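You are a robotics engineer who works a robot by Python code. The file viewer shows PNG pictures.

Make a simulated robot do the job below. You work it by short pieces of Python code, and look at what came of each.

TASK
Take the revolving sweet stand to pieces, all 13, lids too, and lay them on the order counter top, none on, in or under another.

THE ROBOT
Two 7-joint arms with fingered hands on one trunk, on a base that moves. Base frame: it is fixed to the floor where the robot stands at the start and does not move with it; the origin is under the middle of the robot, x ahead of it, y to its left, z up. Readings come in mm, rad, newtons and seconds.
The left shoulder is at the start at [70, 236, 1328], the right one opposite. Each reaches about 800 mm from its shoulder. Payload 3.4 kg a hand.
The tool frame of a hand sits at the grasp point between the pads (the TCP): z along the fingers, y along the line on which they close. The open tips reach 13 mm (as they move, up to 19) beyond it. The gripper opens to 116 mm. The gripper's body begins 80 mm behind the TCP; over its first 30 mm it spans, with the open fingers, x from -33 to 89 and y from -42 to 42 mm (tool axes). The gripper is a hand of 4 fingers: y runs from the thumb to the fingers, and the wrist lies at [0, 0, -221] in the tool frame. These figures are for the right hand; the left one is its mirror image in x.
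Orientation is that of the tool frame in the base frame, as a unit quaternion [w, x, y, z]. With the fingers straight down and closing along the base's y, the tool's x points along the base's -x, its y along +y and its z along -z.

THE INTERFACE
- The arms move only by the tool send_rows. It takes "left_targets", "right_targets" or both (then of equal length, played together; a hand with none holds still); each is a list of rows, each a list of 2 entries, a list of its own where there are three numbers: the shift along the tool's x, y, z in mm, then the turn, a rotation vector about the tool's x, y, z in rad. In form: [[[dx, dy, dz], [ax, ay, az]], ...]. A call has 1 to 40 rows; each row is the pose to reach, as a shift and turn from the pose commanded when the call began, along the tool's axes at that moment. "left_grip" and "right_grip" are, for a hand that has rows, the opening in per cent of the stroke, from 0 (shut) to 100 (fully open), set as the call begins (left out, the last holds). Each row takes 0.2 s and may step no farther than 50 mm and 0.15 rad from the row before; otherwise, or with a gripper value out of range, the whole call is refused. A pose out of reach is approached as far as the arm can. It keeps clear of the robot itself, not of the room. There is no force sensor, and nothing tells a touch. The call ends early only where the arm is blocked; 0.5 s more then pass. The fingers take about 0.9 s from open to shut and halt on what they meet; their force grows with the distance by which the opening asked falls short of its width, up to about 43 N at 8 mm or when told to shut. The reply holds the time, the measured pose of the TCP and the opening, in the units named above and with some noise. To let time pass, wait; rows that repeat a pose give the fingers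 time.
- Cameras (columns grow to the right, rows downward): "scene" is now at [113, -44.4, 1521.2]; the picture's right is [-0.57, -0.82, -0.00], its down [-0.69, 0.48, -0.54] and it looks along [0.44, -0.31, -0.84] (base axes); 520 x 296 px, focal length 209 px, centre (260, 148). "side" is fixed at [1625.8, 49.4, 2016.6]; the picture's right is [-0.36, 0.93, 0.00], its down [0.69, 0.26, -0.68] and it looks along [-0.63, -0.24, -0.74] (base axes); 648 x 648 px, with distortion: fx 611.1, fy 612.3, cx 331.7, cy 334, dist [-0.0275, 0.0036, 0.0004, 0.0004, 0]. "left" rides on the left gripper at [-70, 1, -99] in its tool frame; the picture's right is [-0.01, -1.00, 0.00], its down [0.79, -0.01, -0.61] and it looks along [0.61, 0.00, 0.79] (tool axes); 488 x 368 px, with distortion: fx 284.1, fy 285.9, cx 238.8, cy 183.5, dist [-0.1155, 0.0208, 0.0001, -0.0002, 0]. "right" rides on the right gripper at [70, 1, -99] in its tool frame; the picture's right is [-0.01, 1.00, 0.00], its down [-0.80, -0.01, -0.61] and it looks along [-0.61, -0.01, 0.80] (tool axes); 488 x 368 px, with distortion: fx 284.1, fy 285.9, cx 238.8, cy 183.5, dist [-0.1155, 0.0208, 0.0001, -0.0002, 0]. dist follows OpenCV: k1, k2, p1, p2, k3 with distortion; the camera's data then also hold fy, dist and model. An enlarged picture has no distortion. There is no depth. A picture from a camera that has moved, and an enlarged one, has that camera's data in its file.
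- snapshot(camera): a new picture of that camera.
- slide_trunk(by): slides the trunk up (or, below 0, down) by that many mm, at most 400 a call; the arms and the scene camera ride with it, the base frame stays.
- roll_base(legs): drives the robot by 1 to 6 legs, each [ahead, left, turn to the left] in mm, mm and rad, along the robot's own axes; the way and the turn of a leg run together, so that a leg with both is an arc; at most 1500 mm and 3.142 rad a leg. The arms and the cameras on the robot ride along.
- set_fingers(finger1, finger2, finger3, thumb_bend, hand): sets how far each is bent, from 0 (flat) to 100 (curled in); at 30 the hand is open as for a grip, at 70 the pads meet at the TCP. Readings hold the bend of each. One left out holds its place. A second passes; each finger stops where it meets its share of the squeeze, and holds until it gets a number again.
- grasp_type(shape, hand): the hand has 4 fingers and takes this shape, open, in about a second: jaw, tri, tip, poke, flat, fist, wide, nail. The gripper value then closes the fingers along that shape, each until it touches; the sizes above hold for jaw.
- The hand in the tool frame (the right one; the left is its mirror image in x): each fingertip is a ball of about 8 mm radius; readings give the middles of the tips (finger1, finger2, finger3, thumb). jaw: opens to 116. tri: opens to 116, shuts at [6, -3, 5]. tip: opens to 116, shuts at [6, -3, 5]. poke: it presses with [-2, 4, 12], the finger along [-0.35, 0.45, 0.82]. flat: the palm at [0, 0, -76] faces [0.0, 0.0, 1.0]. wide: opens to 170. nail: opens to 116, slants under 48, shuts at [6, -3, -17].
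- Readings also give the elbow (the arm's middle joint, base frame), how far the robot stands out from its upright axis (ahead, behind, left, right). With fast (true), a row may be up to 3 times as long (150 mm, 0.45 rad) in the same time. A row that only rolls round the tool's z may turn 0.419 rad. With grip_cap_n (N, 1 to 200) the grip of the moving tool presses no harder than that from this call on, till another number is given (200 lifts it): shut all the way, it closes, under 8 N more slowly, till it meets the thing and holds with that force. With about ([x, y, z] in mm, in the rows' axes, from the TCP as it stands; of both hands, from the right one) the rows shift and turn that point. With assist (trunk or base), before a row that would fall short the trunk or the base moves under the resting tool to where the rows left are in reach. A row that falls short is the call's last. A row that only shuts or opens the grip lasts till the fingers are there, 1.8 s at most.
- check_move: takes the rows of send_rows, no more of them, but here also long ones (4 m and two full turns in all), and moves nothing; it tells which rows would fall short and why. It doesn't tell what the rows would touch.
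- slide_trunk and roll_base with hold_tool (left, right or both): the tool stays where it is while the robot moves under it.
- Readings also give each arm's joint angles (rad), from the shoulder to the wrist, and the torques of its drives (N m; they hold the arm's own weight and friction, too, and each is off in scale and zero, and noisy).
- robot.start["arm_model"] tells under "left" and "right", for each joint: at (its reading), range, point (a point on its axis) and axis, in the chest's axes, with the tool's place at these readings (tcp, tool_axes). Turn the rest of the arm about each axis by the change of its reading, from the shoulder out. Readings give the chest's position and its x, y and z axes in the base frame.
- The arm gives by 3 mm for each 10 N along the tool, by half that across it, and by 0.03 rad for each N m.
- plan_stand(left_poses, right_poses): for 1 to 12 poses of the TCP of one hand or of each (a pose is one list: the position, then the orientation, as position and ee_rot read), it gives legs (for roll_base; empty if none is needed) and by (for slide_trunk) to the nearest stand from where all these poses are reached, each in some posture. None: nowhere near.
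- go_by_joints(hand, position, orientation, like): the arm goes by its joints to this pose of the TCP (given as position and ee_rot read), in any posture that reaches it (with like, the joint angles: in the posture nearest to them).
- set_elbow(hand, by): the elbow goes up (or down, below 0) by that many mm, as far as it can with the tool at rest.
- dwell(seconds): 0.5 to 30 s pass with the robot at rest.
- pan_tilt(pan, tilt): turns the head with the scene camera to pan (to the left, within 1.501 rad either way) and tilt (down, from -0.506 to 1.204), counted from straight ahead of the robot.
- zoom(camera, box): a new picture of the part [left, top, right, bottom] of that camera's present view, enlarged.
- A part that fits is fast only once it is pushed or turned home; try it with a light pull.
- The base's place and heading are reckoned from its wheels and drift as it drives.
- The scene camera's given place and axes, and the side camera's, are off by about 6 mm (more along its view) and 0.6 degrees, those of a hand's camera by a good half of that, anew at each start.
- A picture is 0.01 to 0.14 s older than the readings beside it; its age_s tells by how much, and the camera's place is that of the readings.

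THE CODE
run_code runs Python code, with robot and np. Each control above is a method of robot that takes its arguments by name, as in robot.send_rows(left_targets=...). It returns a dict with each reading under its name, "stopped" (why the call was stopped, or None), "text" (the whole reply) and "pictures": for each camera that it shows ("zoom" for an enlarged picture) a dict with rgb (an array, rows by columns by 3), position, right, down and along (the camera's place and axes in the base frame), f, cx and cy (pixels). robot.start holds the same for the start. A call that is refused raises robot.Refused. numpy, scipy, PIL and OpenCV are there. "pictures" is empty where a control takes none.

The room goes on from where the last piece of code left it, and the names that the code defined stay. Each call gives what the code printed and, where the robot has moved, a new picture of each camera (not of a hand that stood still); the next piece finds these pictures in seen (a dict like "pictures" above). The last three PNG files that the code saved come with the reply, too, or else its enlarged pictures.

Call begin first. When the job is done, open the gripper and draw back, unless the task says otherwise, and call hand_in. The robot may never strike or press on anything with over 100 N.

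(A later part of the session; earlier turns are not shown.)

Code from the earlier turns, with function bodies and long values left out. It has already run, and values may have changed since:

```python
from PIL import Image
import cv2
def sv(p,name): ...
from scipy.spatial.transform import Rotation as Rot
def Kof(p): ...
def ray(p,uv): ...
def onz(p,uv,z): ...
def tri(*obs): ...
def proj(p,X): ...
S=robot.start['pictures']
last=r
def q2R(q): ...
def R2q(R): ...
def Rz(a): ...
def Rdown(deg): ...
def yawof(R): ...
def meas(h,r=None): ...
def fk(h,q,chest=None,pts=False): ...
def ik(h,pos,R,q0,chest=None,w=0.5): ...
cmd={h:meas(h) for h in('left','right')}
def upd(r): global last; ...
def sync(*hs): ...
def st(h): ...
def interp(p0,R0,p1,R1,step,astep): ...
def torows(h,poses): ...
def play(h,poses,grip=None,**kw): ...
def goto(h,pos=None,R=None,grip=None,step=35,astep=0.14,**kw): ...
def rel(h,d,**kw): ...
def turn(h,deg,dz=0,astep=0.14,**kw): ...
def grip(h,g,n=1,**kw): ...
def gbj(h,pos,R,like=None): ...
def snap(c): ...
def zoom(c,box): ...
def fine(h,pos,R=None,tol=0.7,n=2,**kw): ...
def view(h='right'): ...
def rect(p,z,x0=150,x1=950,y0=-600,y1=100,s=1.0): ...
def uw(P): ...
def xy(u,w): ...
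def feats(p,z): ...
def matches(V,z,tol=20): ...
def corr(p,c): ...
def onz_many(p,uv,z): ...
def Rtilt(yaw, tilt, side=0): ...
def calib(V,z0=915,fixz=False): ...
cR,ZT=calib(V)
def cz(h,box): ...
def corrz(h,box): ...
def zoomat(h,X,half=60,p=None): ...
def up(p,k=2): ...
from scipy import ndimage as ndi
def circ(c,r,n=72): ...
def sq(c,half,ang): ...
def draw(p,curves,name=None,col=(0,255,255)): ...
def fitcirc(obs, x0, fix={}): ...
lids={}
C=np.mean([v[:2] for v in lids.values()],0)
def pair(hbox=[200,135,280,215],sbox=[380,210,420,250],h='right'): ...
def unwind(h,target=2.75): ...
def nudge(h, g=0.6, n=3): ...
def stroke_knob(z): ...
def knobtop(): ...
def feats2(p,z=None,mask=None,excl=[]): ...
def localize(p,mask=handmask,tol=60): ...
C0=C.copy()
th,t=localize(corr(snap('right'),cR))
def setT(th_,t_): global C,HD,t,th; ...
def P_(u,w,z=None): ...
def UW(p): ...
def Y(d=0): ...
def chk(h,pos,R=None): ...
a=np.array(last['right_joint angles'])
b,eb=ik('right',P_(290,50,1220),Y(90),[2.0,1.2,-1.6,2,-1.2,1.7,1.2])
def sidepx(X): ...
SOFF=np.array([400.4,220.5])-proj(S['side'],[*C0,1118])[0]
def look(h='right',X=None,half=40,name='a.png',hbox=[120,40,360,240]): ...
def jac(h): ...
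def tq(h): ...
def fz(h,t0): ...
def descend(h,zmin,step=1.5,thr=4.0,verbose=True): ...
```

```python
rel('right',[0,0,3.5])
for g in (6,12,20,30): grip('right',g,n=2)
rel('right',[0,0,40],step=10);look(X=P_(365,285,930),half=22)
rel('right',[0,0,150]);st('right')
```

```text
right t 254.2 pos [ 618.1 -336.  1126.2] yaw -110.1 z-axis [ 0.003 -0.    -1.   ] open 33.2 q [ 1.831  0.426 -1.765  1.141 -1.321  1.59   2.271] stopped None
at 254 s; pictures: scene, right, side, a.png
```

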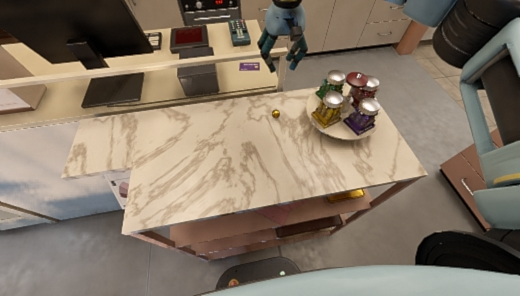

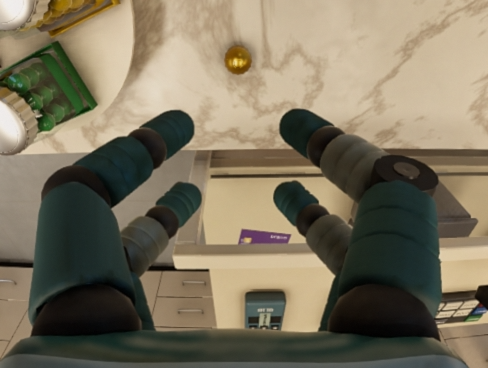

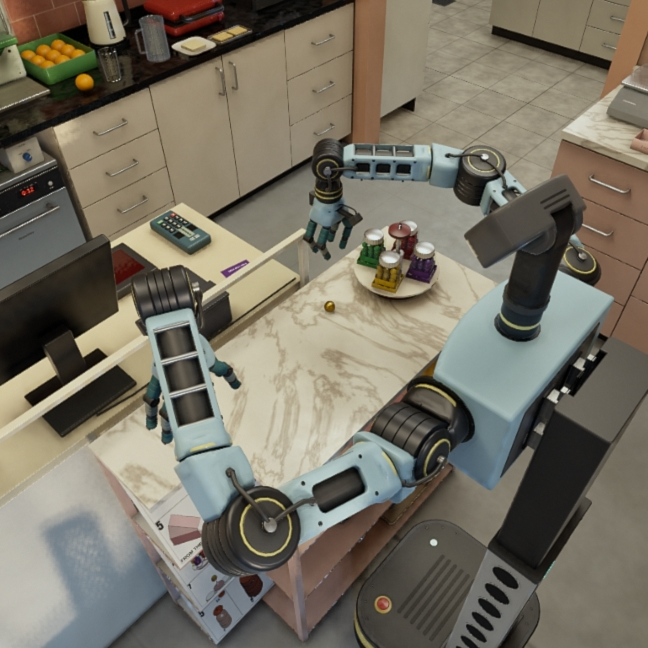

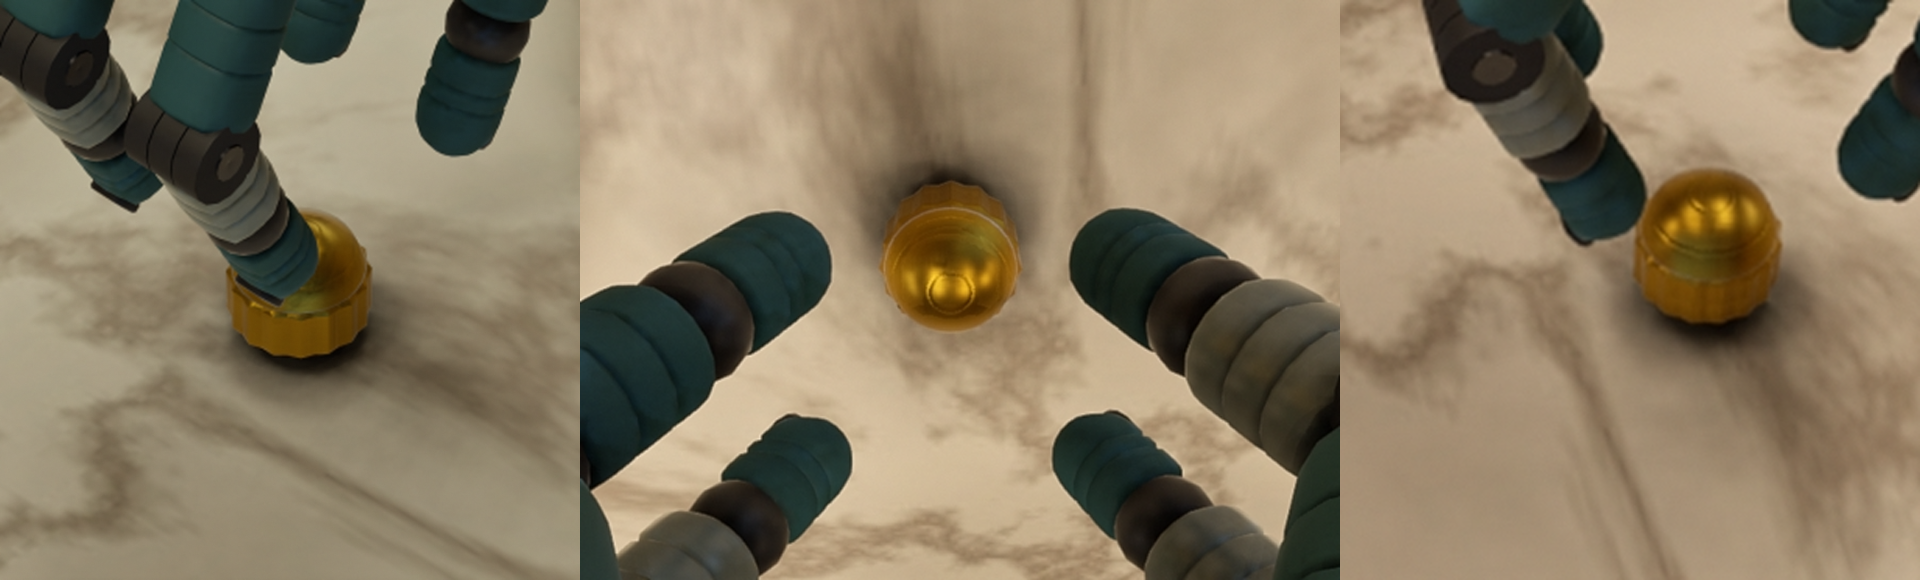

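```python
goto('right',P_(330,250,1170),grip=62);goto('right',[*C,1170]);goto('right',[*C,1125]);nudge('right');st('right')
def edgefit(p,c,r,n=48,win=6,fixr=True,arc=None):
    im=p['rgb'].astype(float);c=np.array(c,float)
    gr=np.sqrt(sum(ndi.gaussian_gradient_magnitude(im[...,k],1.0)**2 for k in range(3)))
    cc=proj(p,c)[0];pts=[]
    for e in proj(p,circ(c,r,n)):
        d=(e-cc)/np.linalg.norm(e-cc);tt=np.arange(-win,win+.01,.25);g=ndi.map_coordinates(gr,[(e[1]+tt*d[1]),(e[0]+tt*d[0])],order=1)
        pts.append(e+tt[g.argmax()]*d)
    return fitcirc([(p,pts)],[*c,r],{2:c[2],3:r} if fixr else {2:c[2]})
p=up(corrz('right',[150,50,330,200]))
f=edgefit(p,[*C,1086],28.5,win=14,fixr=False);print(f,C)
draw(p,[circ([*C,1086],28.5),circ([*C,1099],3.5)],'b.png')
```

```text
right t 260.8 pos [ 455.3 -217.8 1125.1] yaw -110.1 z-axis [ 0.003 -0.    -1.   ] open 71.8 q [ 1.901  0.998 -1.799  1.47  -1.4    1.635  2.032] stopped None
(array([ 454.118, -216.726, 1086.   ,   28.793]), np.float64(0.7956044456284943)) [ 454.814 -217.66 ]
at 261 s; pictures: scene, right, side, b.png
```

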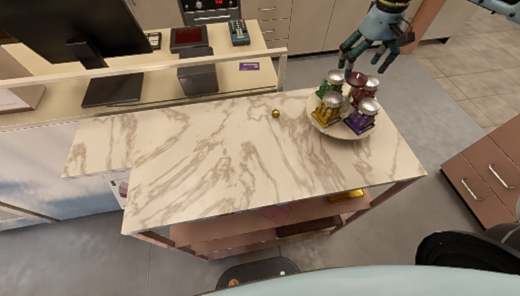

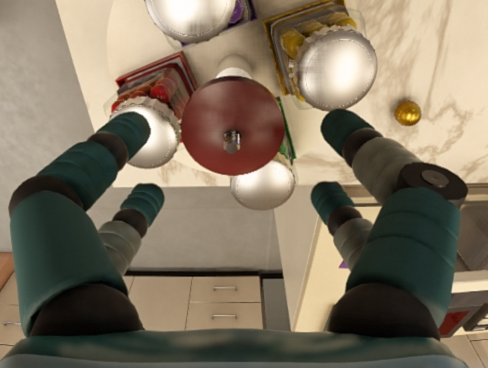

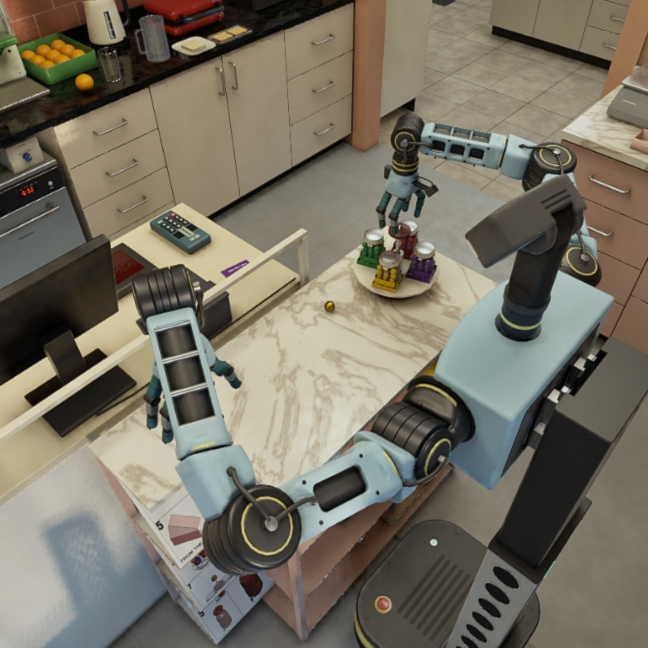

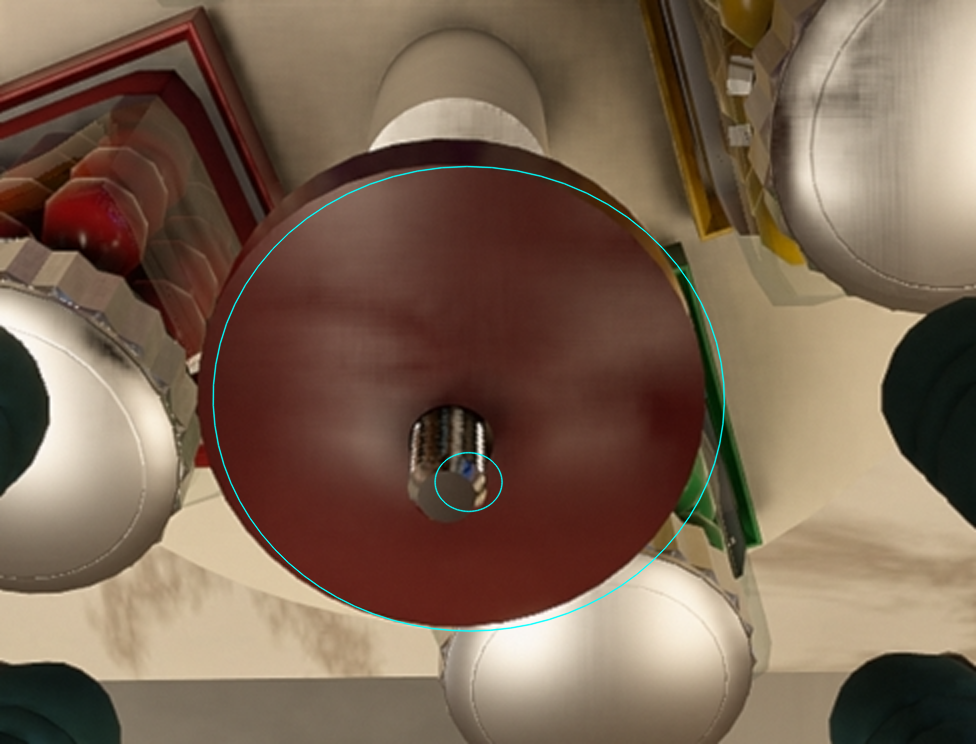

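```python
C=P_(167.6,230.0)
goto('right',[*C,1086],step=15);grip('right',0,grip_cap_n=12);upd(robot.dwell(seconds=0.5));st('right');print(last['right_fingertips'])
t0=tq('right')
for k in range(4):
    rel('right',[0,0,2]);print(cmd['right'][0][2],meas('right')[0][2],fz('right',t0))
look(half=28)
```

```text
right t 264.3 pos [ 453.5 -217.7 1085.1] yaw -110.1 z-axis [ 0.003 -0.    -1.   ] open 39.7 q [ 1.848  1.014 -1.85   1.499 -1.422  1.536  2.037] stopped None
[[18.9, 26.5, 5.1], [-19.4, 26.1, 3.4], [-18.7, -28.3, 4.8], [18.4, -30.1, 5.1]]
1088.0 1086.3 -0.21101595528417139
1090.0 1089.1 -0.32247224198980806
1092.0 1091.5 0.5690513329076616
1094.0 1094.1 -0.7081085378601993
at 267 s; pictures: scene, right, side, a.png
```

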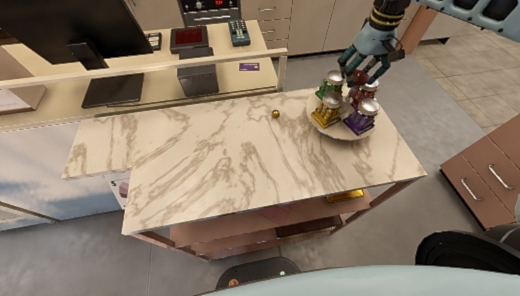

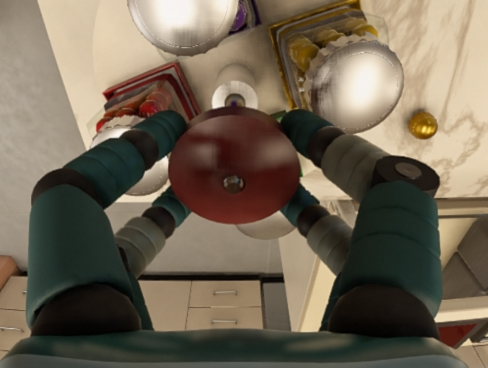

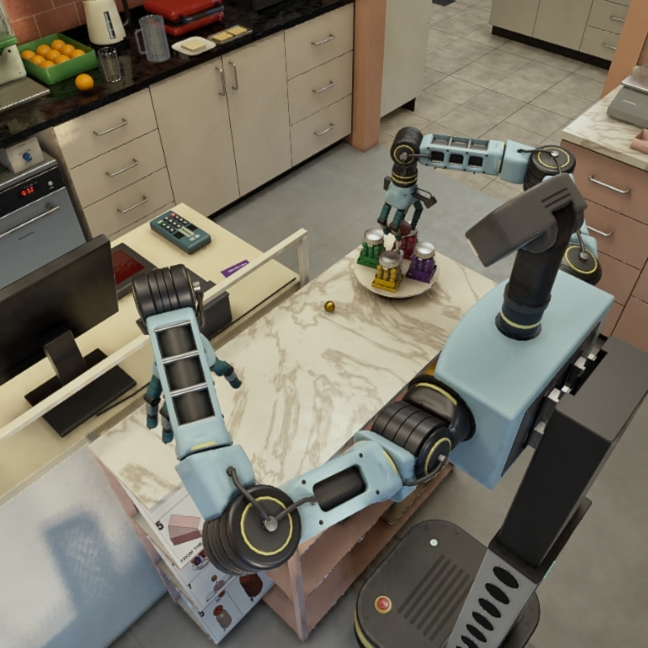

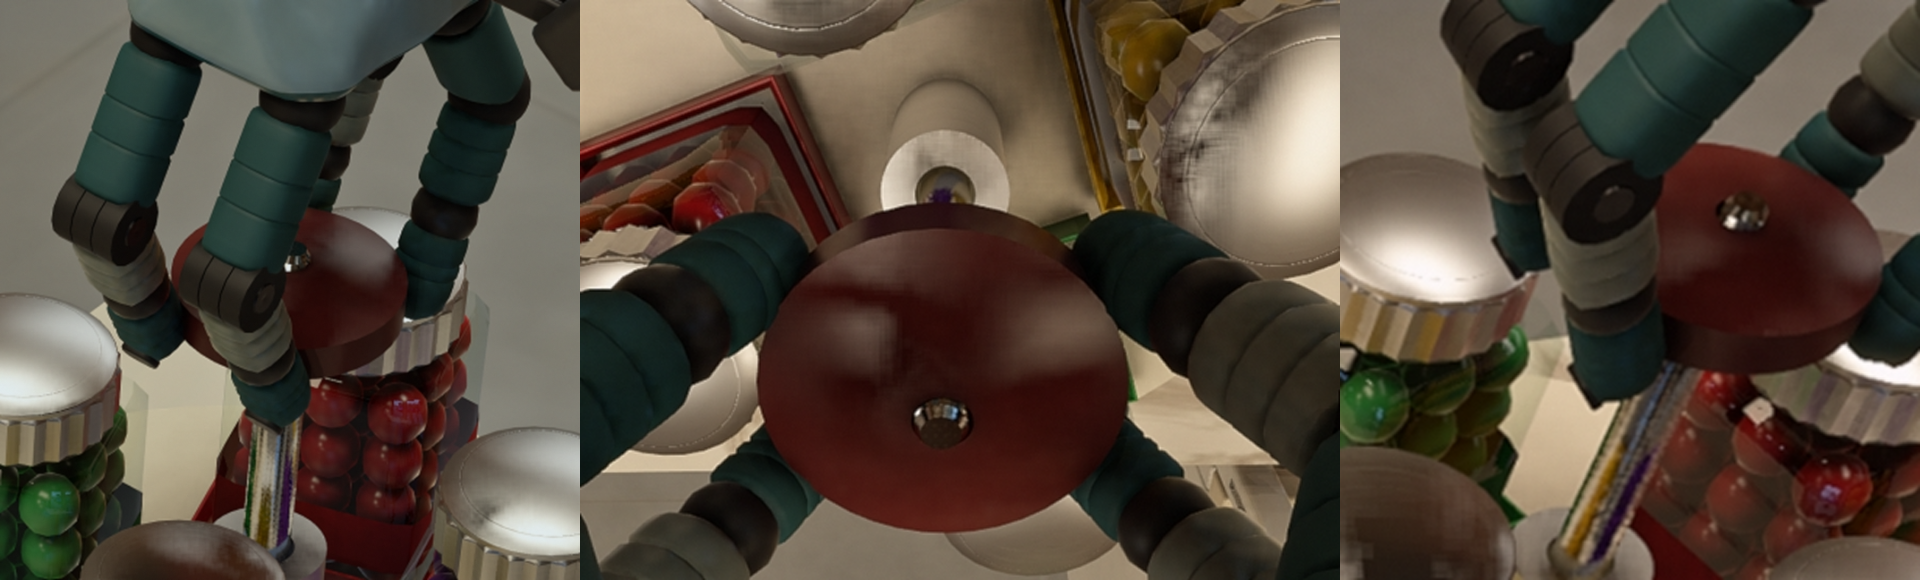

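```python
rel('right',[0,0,20],step=4);goto('right',[*C,1160],step=20)
goto('right',P_(450,270,1160));goto('right',P_(450,270,944),step=30);st('right')
print(descend('right',928));rel('right',[0,0,2.5]);look(half=24)
```

```text
right t 275.6 pos [ 706.1 -348.9  942.5] yaw -110.1 z-axis [ 0.003 -0.    -1.   ] open 39.3 q [ 1.562  0.194 -1.92   1.065 -1.403  1.257  2.421] stopped None
z 941.0 meas 939.9 f -1.2
z 939.5 meas 939.1 f -0.5
z 938.0 meas 937.6 f -0.2
z 936.5 meas 936.7 f 0.1
z 935.0 meas 935.9 f -0.6
z 933.5 meas 934.1 f 1.0
z 932.0 meas 934.0 f 4.1
True
at 283 s; pictures: scene, right, side, a.png
```

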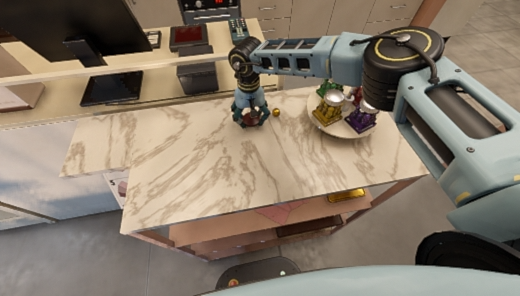

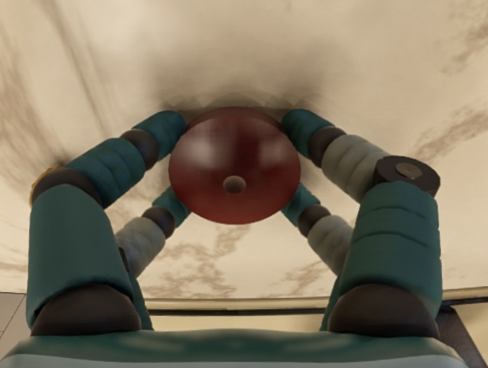

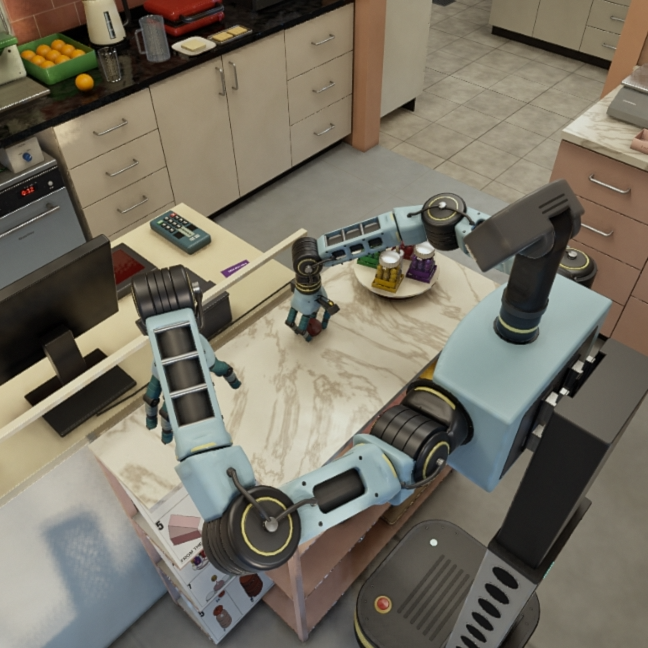

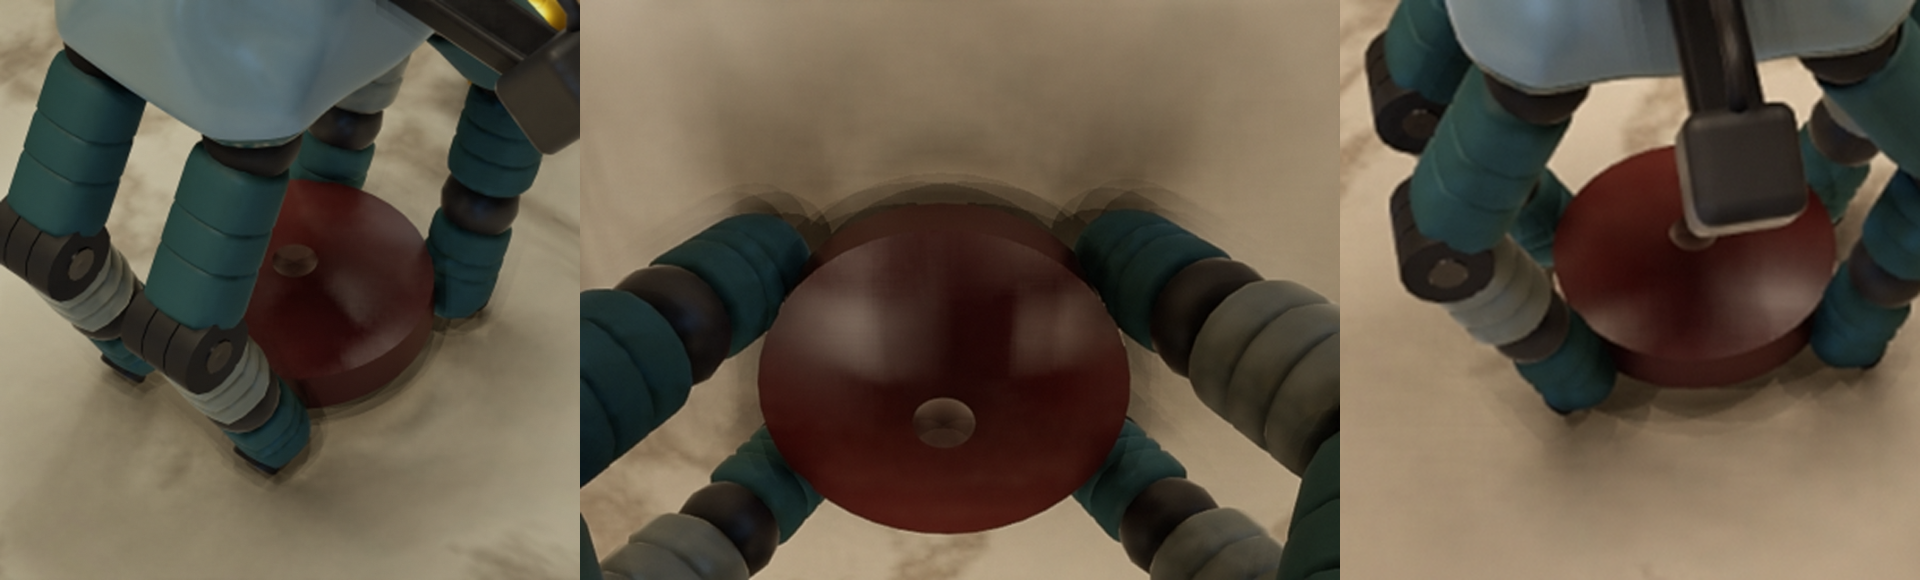

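```python
def release(h,extra=(2,5,9,15)):
    g0=last[h+'_opening']/1.16
    for e in extra: grip(h,min(100,g0+e),n=2)
release('right')
rel('right',[0,0,30],step=10);goto('right',P_(450,270,1170));goto('right',P_(170,130,1170),grip=80);goto('right',P_(170,110,1130));st('right')
p=up(zoomat('right',[*C,1030],90));sv(p,'b.png')
u,v=sidepx([*C,1040]);sv(zoom('side',[u-30,v-30,u+30,v+30]),'c.png')
```

```text
right t 292.9 pos [ 493.7 -105.5 1131.3] yaw -110.0 z-axis [ 0.002  0.001 -1.   ] open 91.7 q [ 2.012  1.381 -1.775  2.016 -1.396  1.74   2.217] stopped None
at 293 s; pictures: scene, right, side, b.png, c.png
```

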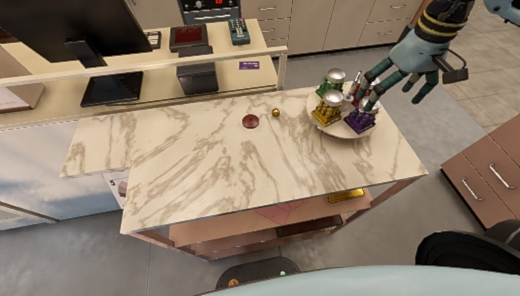

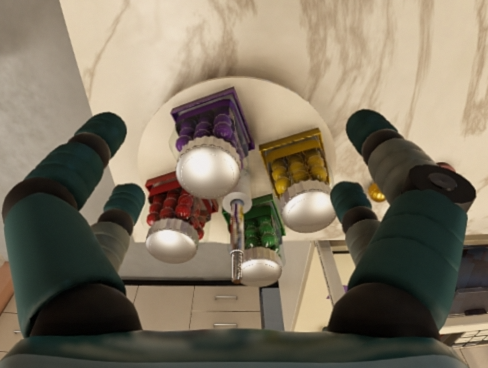

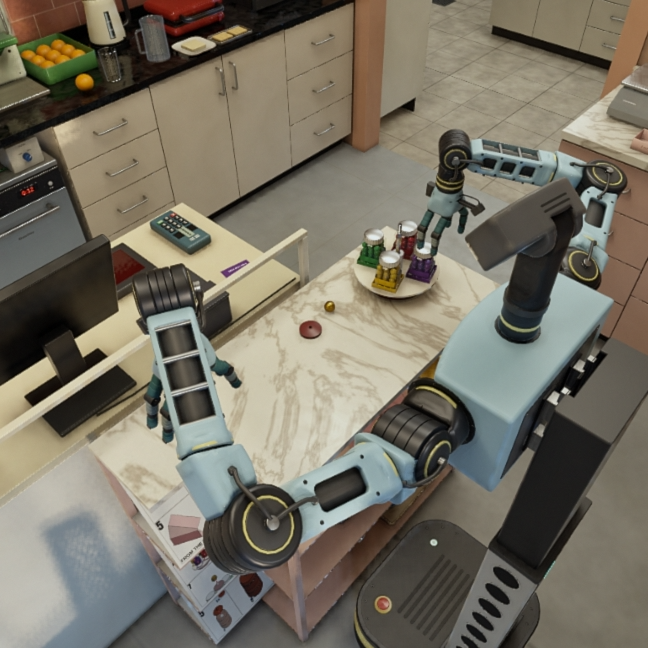

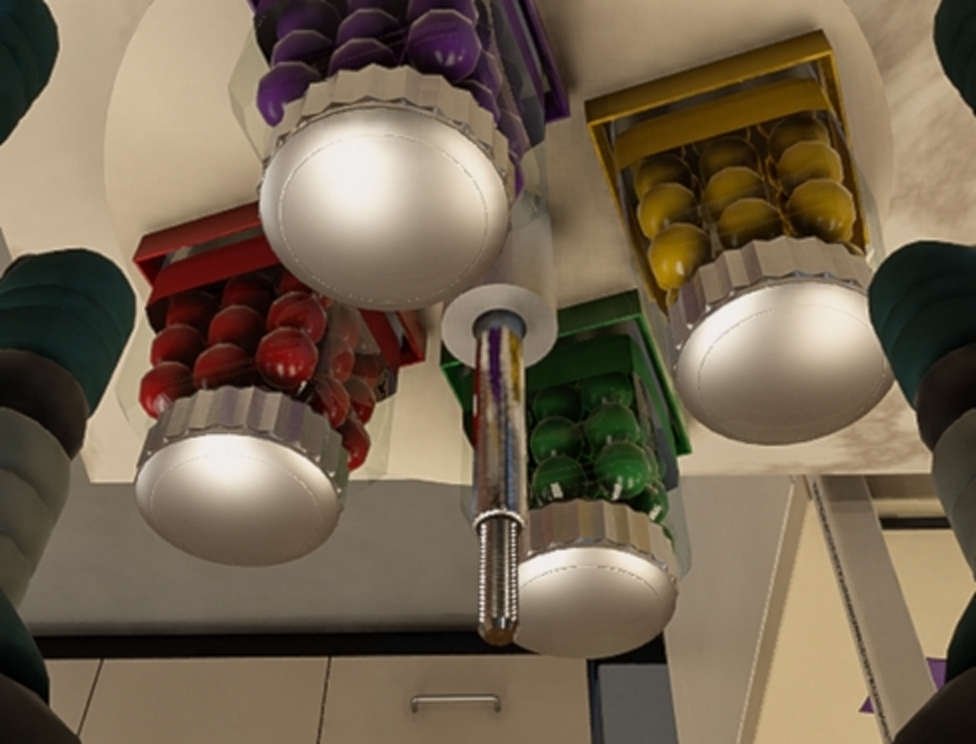

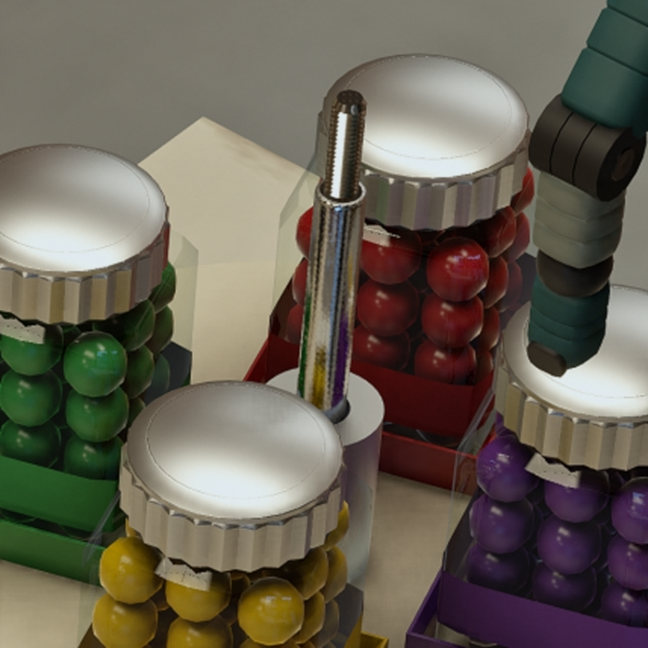

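```python
pp=corr(snap('right'),cR);p0,R0=meas('right')
for uv,xx in [((70,185),19),((408,172),19),((30,200),19),((440,180),19),((37,185),19),((440,190),25)]:
    o,v=ray(pp,uv);o=R0.T@(o-p0);v=R0.T@v;print(uv,o+v*(xx-o[0])/v[0])
L={n:Rz(th)[:2,:2]@(v[:2]-C0)+C for n,v in lids.items()}
goto('right',P_(170,130,1170));goto('right',[*L['purple'],1170],Y(19));goto('right',[*L['purple'],1110],grip=55);nudge('right');st('right')
p=up(corrz('right',[90,20,390,250]))
cur=[circ([*C,1101],3.5),circ([*C,1076],6)]
for n in L: cur+=[circ([*L[n],1050],25.3),circ([*L[n],1036],25.3)]
draw(p,cur,'b.png')
```

```text
(70, 185) [ 19.    -50.029 -32.465]
(408, 172) [ 19.     59.726 -25.777]
(30, 200) [ 19.    -59.614 -39.763]
(440, 180) [ 19.     69.003 -30.235]
(37, 185) [ 19.    -61.599 -32.436]
(440, 190) [ 25.     58.661 -42.88 ]
right t 298.2 pos [ 455.1 -148.9 1109.4] yaw -91.0 z-axis [ 0.003 -0.003 -1.   ] open 62.9 q [ 1.93   1.258 -1.803  1.77  -1.442  1.655  1.747] stopped None
at 298 s; pictures: scene, right, side, b.png
```

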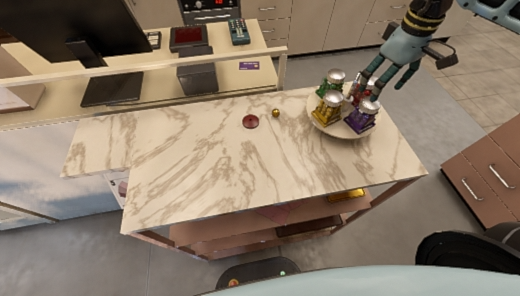

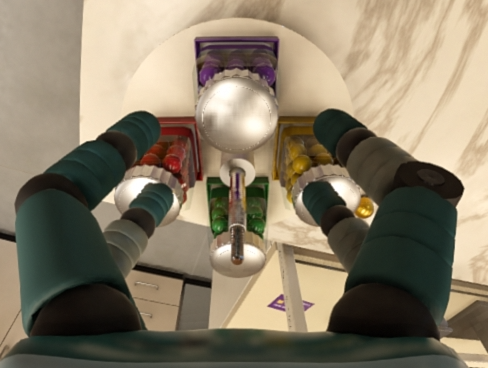

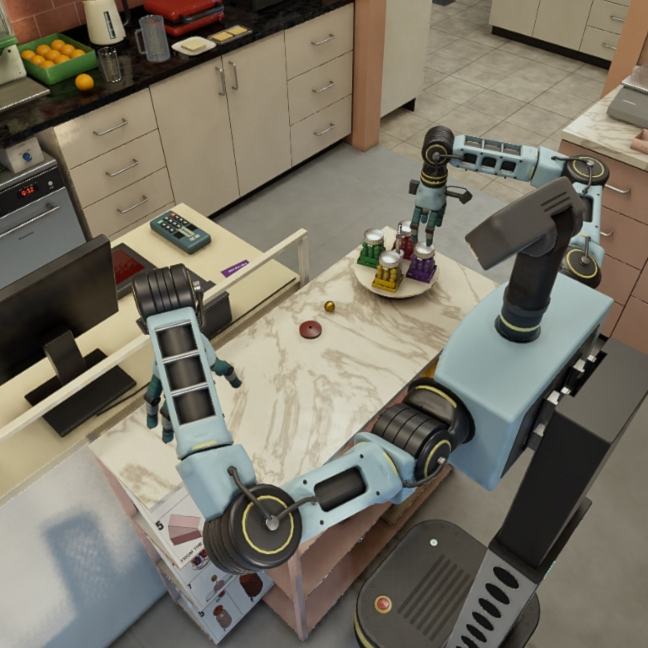

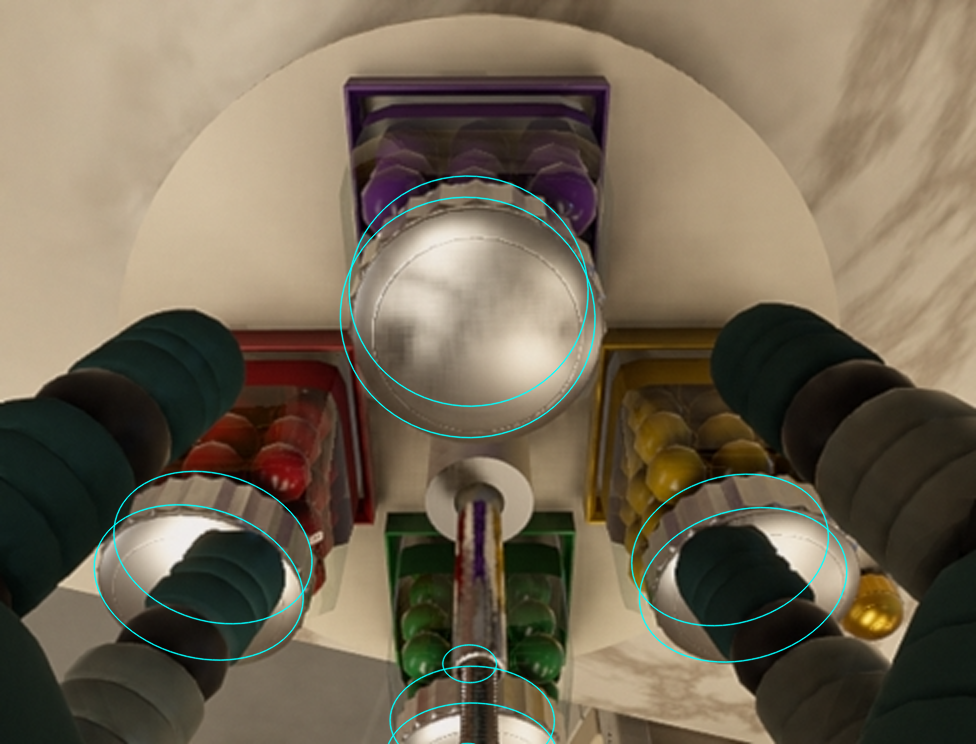

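```python
C=P_(168.8,230.0);L={n:Rz(th)[:2,:2]@(v[:2]-C0)+C for n,v in lids.items()}
goto('right',[*L['purple'],1048],step=15);grip('right',0,grip_cap_n=20);upd(robot.dwell(seconds=0.5));st('right');print(last['right_fingertips'])
look(half=28,name='a.png',X=[*L['purple'],1020])
t0=tq('right')
for k in range(4):
    rel('right',[0,0,1.5]);print(cmd['right'][0][2],meas('right')[0][2],fz('right',t0))
look(half=28,name='b.png',X=[*L['purple'],1020])
```

```text
right t 302.0 pos [ 454.9 -150.3 1048.5] yaw -91.0 z-axis [ 0.003 -0.003 -1.   ] open 33.9 q [ 1.812  1.272 -1.845  1.794 -1.511  1.508  1.752] stopped None
[[18.4, 23.5, 3.6], [-19.7, 23.0, 3.8], [-18.6, -24.7, 3.9], [19.3, -23.6, 2.7]]
1049.5 1049.7 -4.039931991085803
1051.0 1050.0 -7.367582830394157
1052.5 1052.2 -7.6769061628642845
1054.0 1053.1 -6.039864679337669
at 305 s; pictures: scene, right, side, a.png, b.png
```

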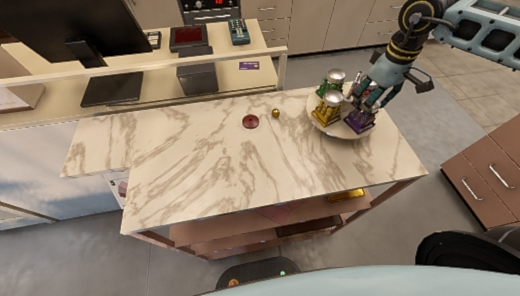

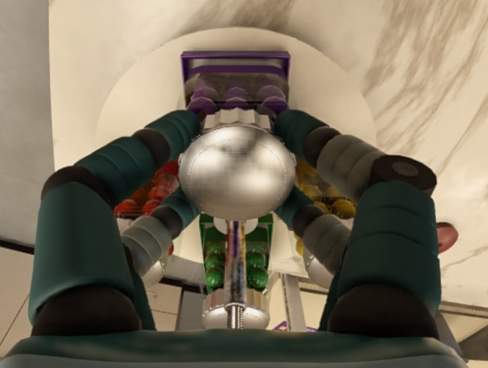

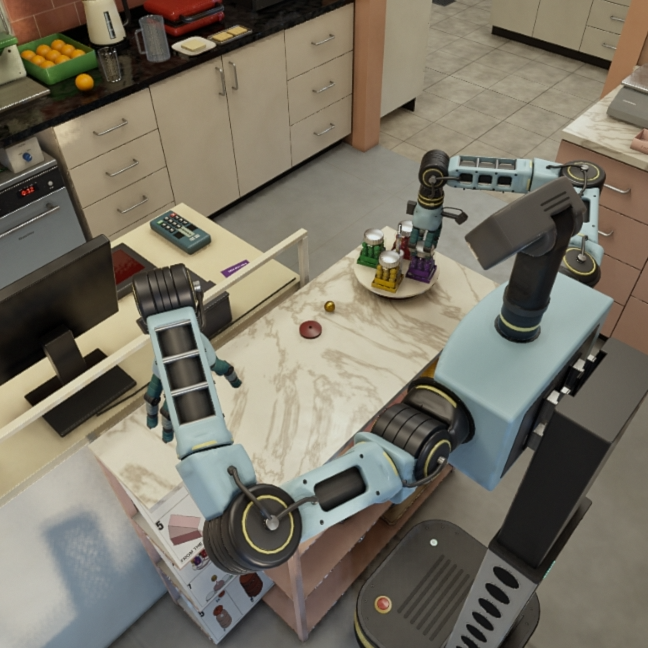

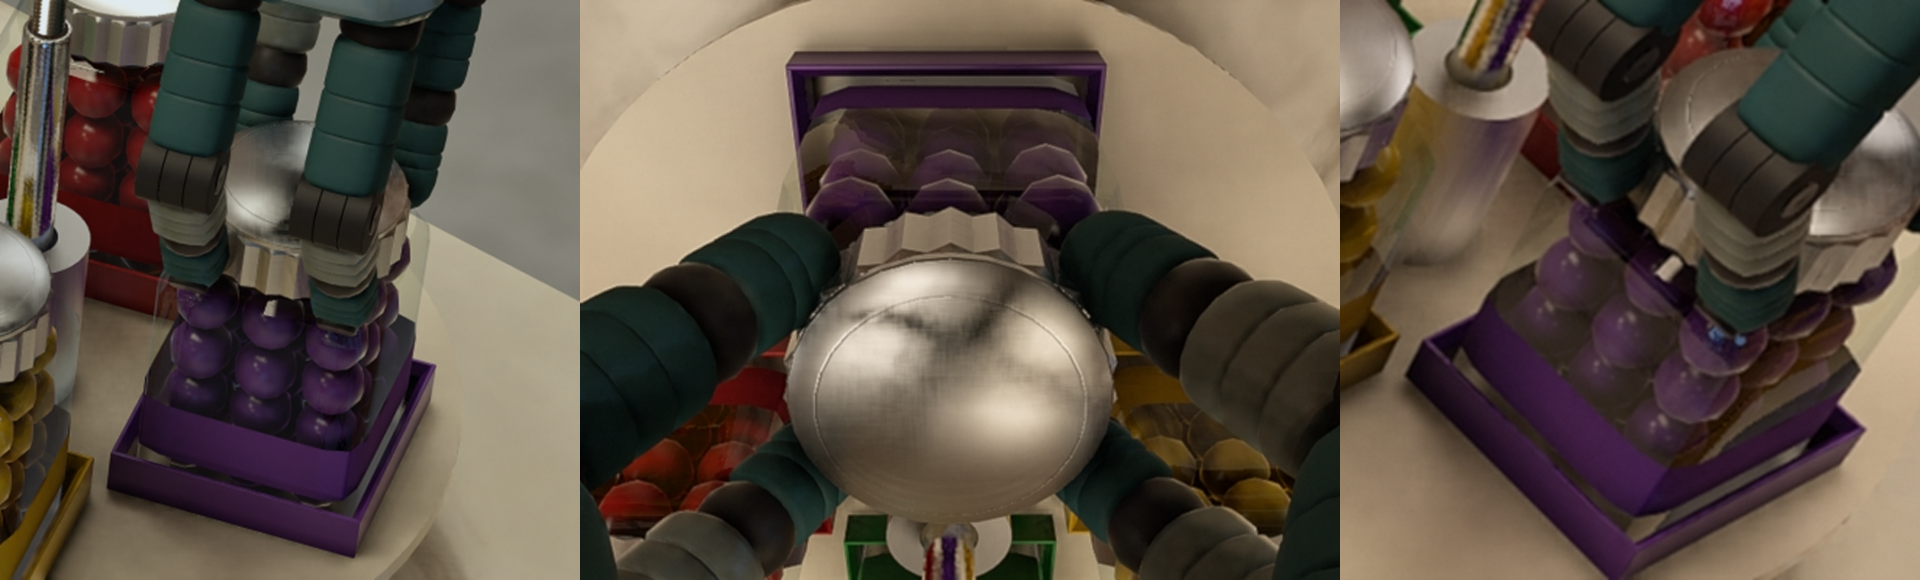

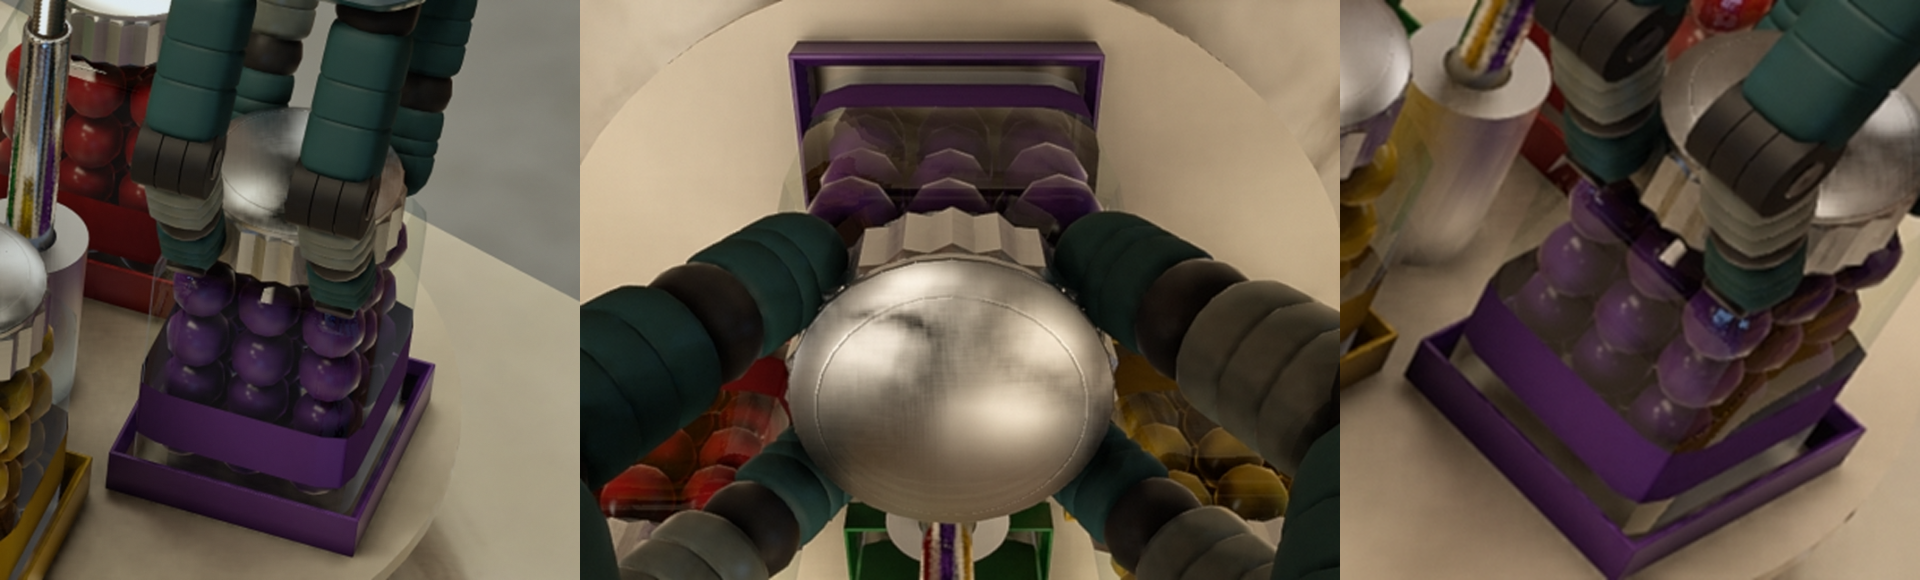

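```python
goto('right',[*L['purple'],1047],step=2)
ims=[]
for k in range(5):
    turn('right',8,astep=0.07)
    print('%.1f %.1f'%(yawof(cmd['right'][1]),yawof(meas('right')[1])),meas('right')[0],tq('right'),last['right_opening'])
    ims.append(zoom('right',[150,30,330,230])['rgb'])
Image.fromarray(np.hstack([cv2.resize(i,(390,int(390*i.shape[0]/i.shape[1]))) for i in ims])).save('b.png')
look(half=28,name='a.png',X=[*L['purple'],1020])
```

```text
-82.9 -83.7 [ 453.1 -149.  1049. ] [ 7.38 -4.37  4.5   1.73  1.32 -0.38 -0.48] 33.3
off by [-5.269 -0.525  2.4  ] 0.028484106189795088
-74.9 -76.4 [ 449.9 -149.1 1049.4] [ 5.42 -5.    3.83  2.87  2.13 -0.59 -0.74] 33.1
off by [-3.269 -0.525  2.9  ] 0.020716491305971772
-66.9 -68.0 [ 451.9 -149.1 1049.9] [ 5.33 -5.14  3.72  1.82  1.78 -0.37 -0.5 ] 32.6
off by [-1.569 -0.225  4.3  ] 0.015461562644882574
-58.9 -59.6 [ 453.6 -148.8 1051.3] [ 6.63 -3.6   4.    1.22  1.25 -0.57 -0.3 ] 32.4
-50.9 -50.9 [ 454.5 -149.1 1049.7] [ 6.34 -2.72  4.29  0.15  0.46 -0.51 -0.09] 32.6
at 311 s; pictures: scene, right, side, b.png, a.png
```

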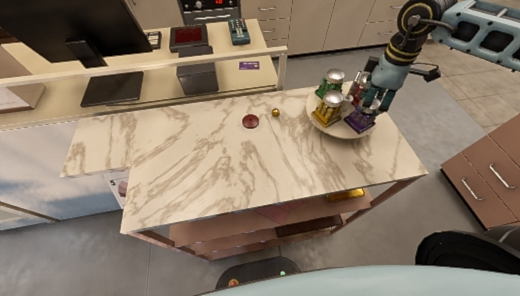

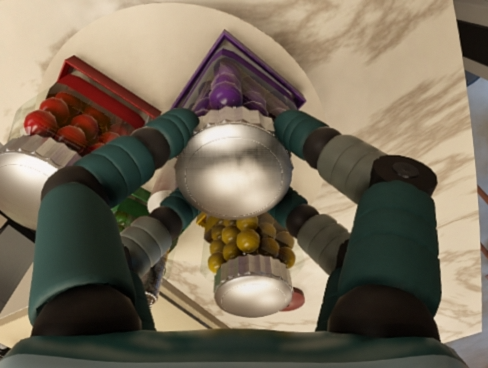

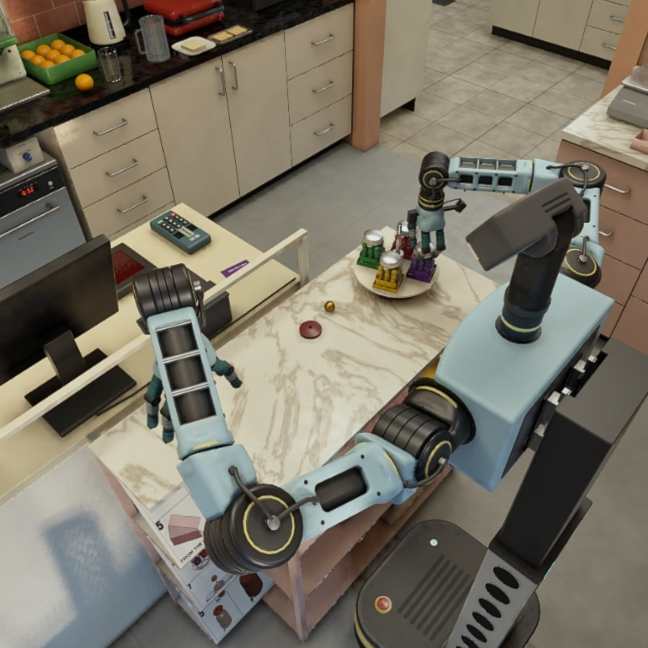

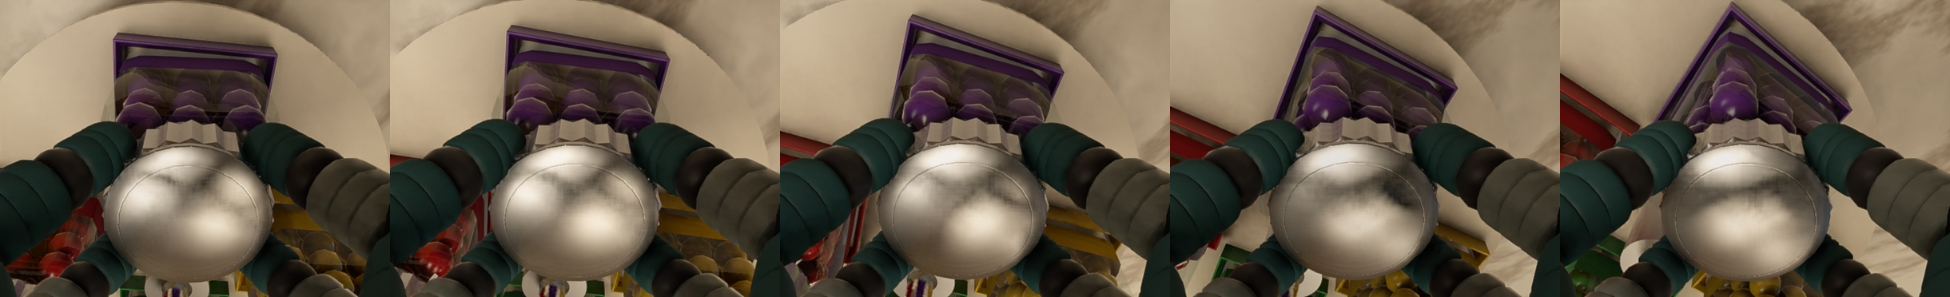

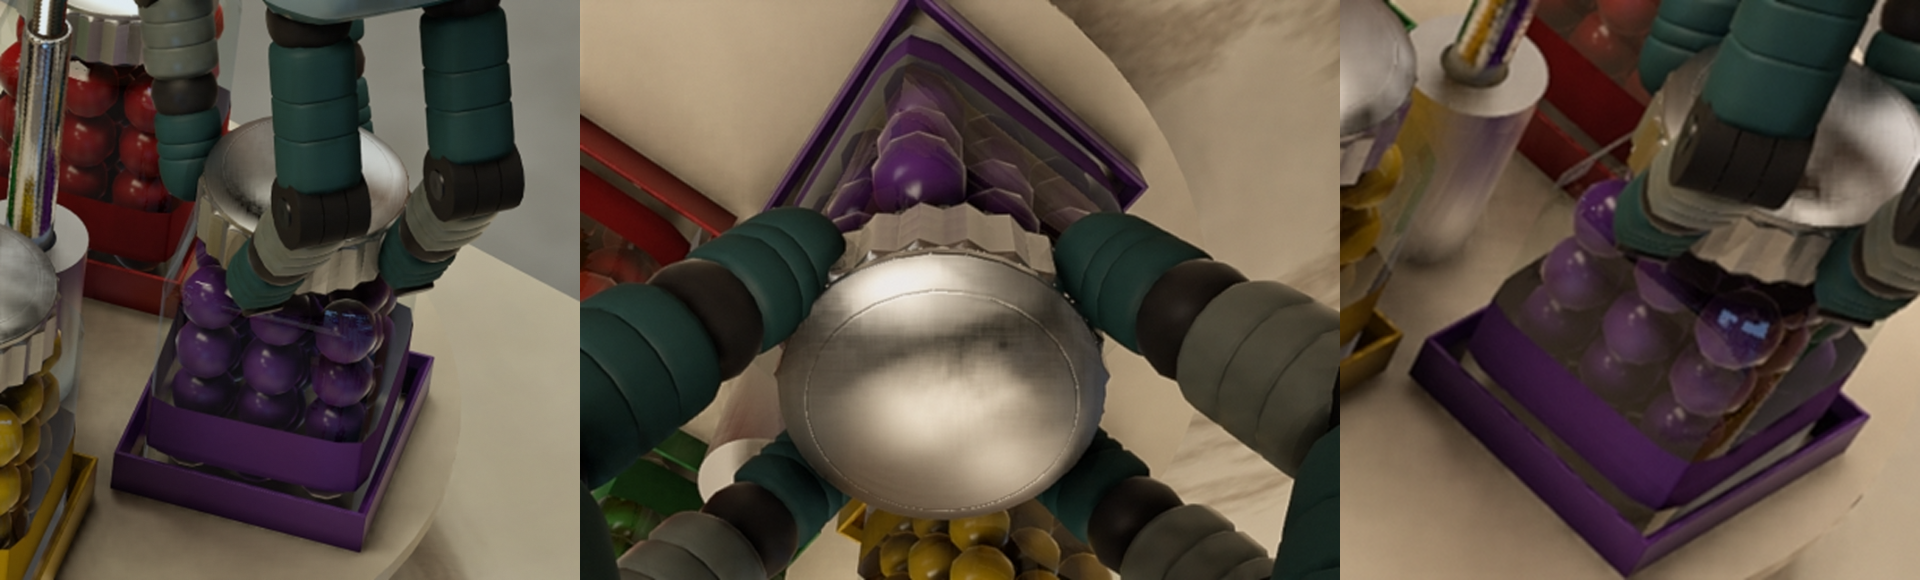

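```python
def jarshift(a,b):
    A=cv2.cvtColor(a,cv2.COLOR_RGB2GRAY).astype(np.float32);B=cv2.cvtColor(b,cv2.COLOR_RGB2GRAY).astype(np.float32)
    hh,ww=A.shape;T=A[hh//4:3*hh//4,ww//3:2*ww//3]
    m=cv2.matchTemplate(B,T,cv2.TM_CCOEFF_NORMED);y,x=np.unravel_index(m.argmax(),m.shape);return (y-hh//4)/hh*50,m.max()
def lifttest(dz=5):
    a=zoom('right',[203,66,269,116])['rgb'];t0=tq('right');rel('right',[0,0,dz],step=2);b=zoom('right',[203,66,269,116])['rgb']
    s=jarshift(a,b);print('  lift: jar shift px %.1f (%.2f) f %.1f'%(*s,fz('right',t0)),meas('right')[0]);return s[0],np.vstack([a,b])
def lidstroke(Lp,yc,z,cap=15,half=45):
    grip('right',50);goto('right',[*Lp,z],Rdown(yc-half),astep=0.2)
    grip('right',0,grip_cap_n=cap);turn('right',2*half,dz=0.7,astep=0.12)
    print('stroke',meas('right')[0]-cmd['right'][0],tq('right')[6],last['right_opening'])
yc=HD+19;z=1048.5;ims=[]
for s in range(3):
    lidstroke(L['purple'],yc,z);z+=0.7
    sh,im=lifttest();ims.append(im)
    if abs(sh)>2: print('free?');break
    rel('right',[0,0,-5],step=2)
Image.fromarray(np.hstack(ims)).save('b.png');look(half=28,name='a.png',X=[*L['purple'],1020])
```

```text
off by [-0.569  1.575  4.6  ] 0.007386470915860905
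stroke [-0.569  1.575  4.6  ] -0.16 26.1
  lift: jar shift px -0.3 (0.96) f -9.8 [ 455.  -146.4 1054.5]
off by [-0.069  1.875  4.8  ] 0.007343157774519651
stroke [0.731 1.175 3.2  ] -0.09 29.0
  lift: jar shift px -0.5 (0.87) f -7.2 [ 455.5 -148.6 1055.2]
stroke [ 0.731 -0.525  1.6  ] -0.09 32.6
  lift: jar shift px -0.1 (0.98) f -4.0 [ 455.3 -147.7 1055.1]
at 343 s; pictures: scene, right, side, b.png, a.png
```

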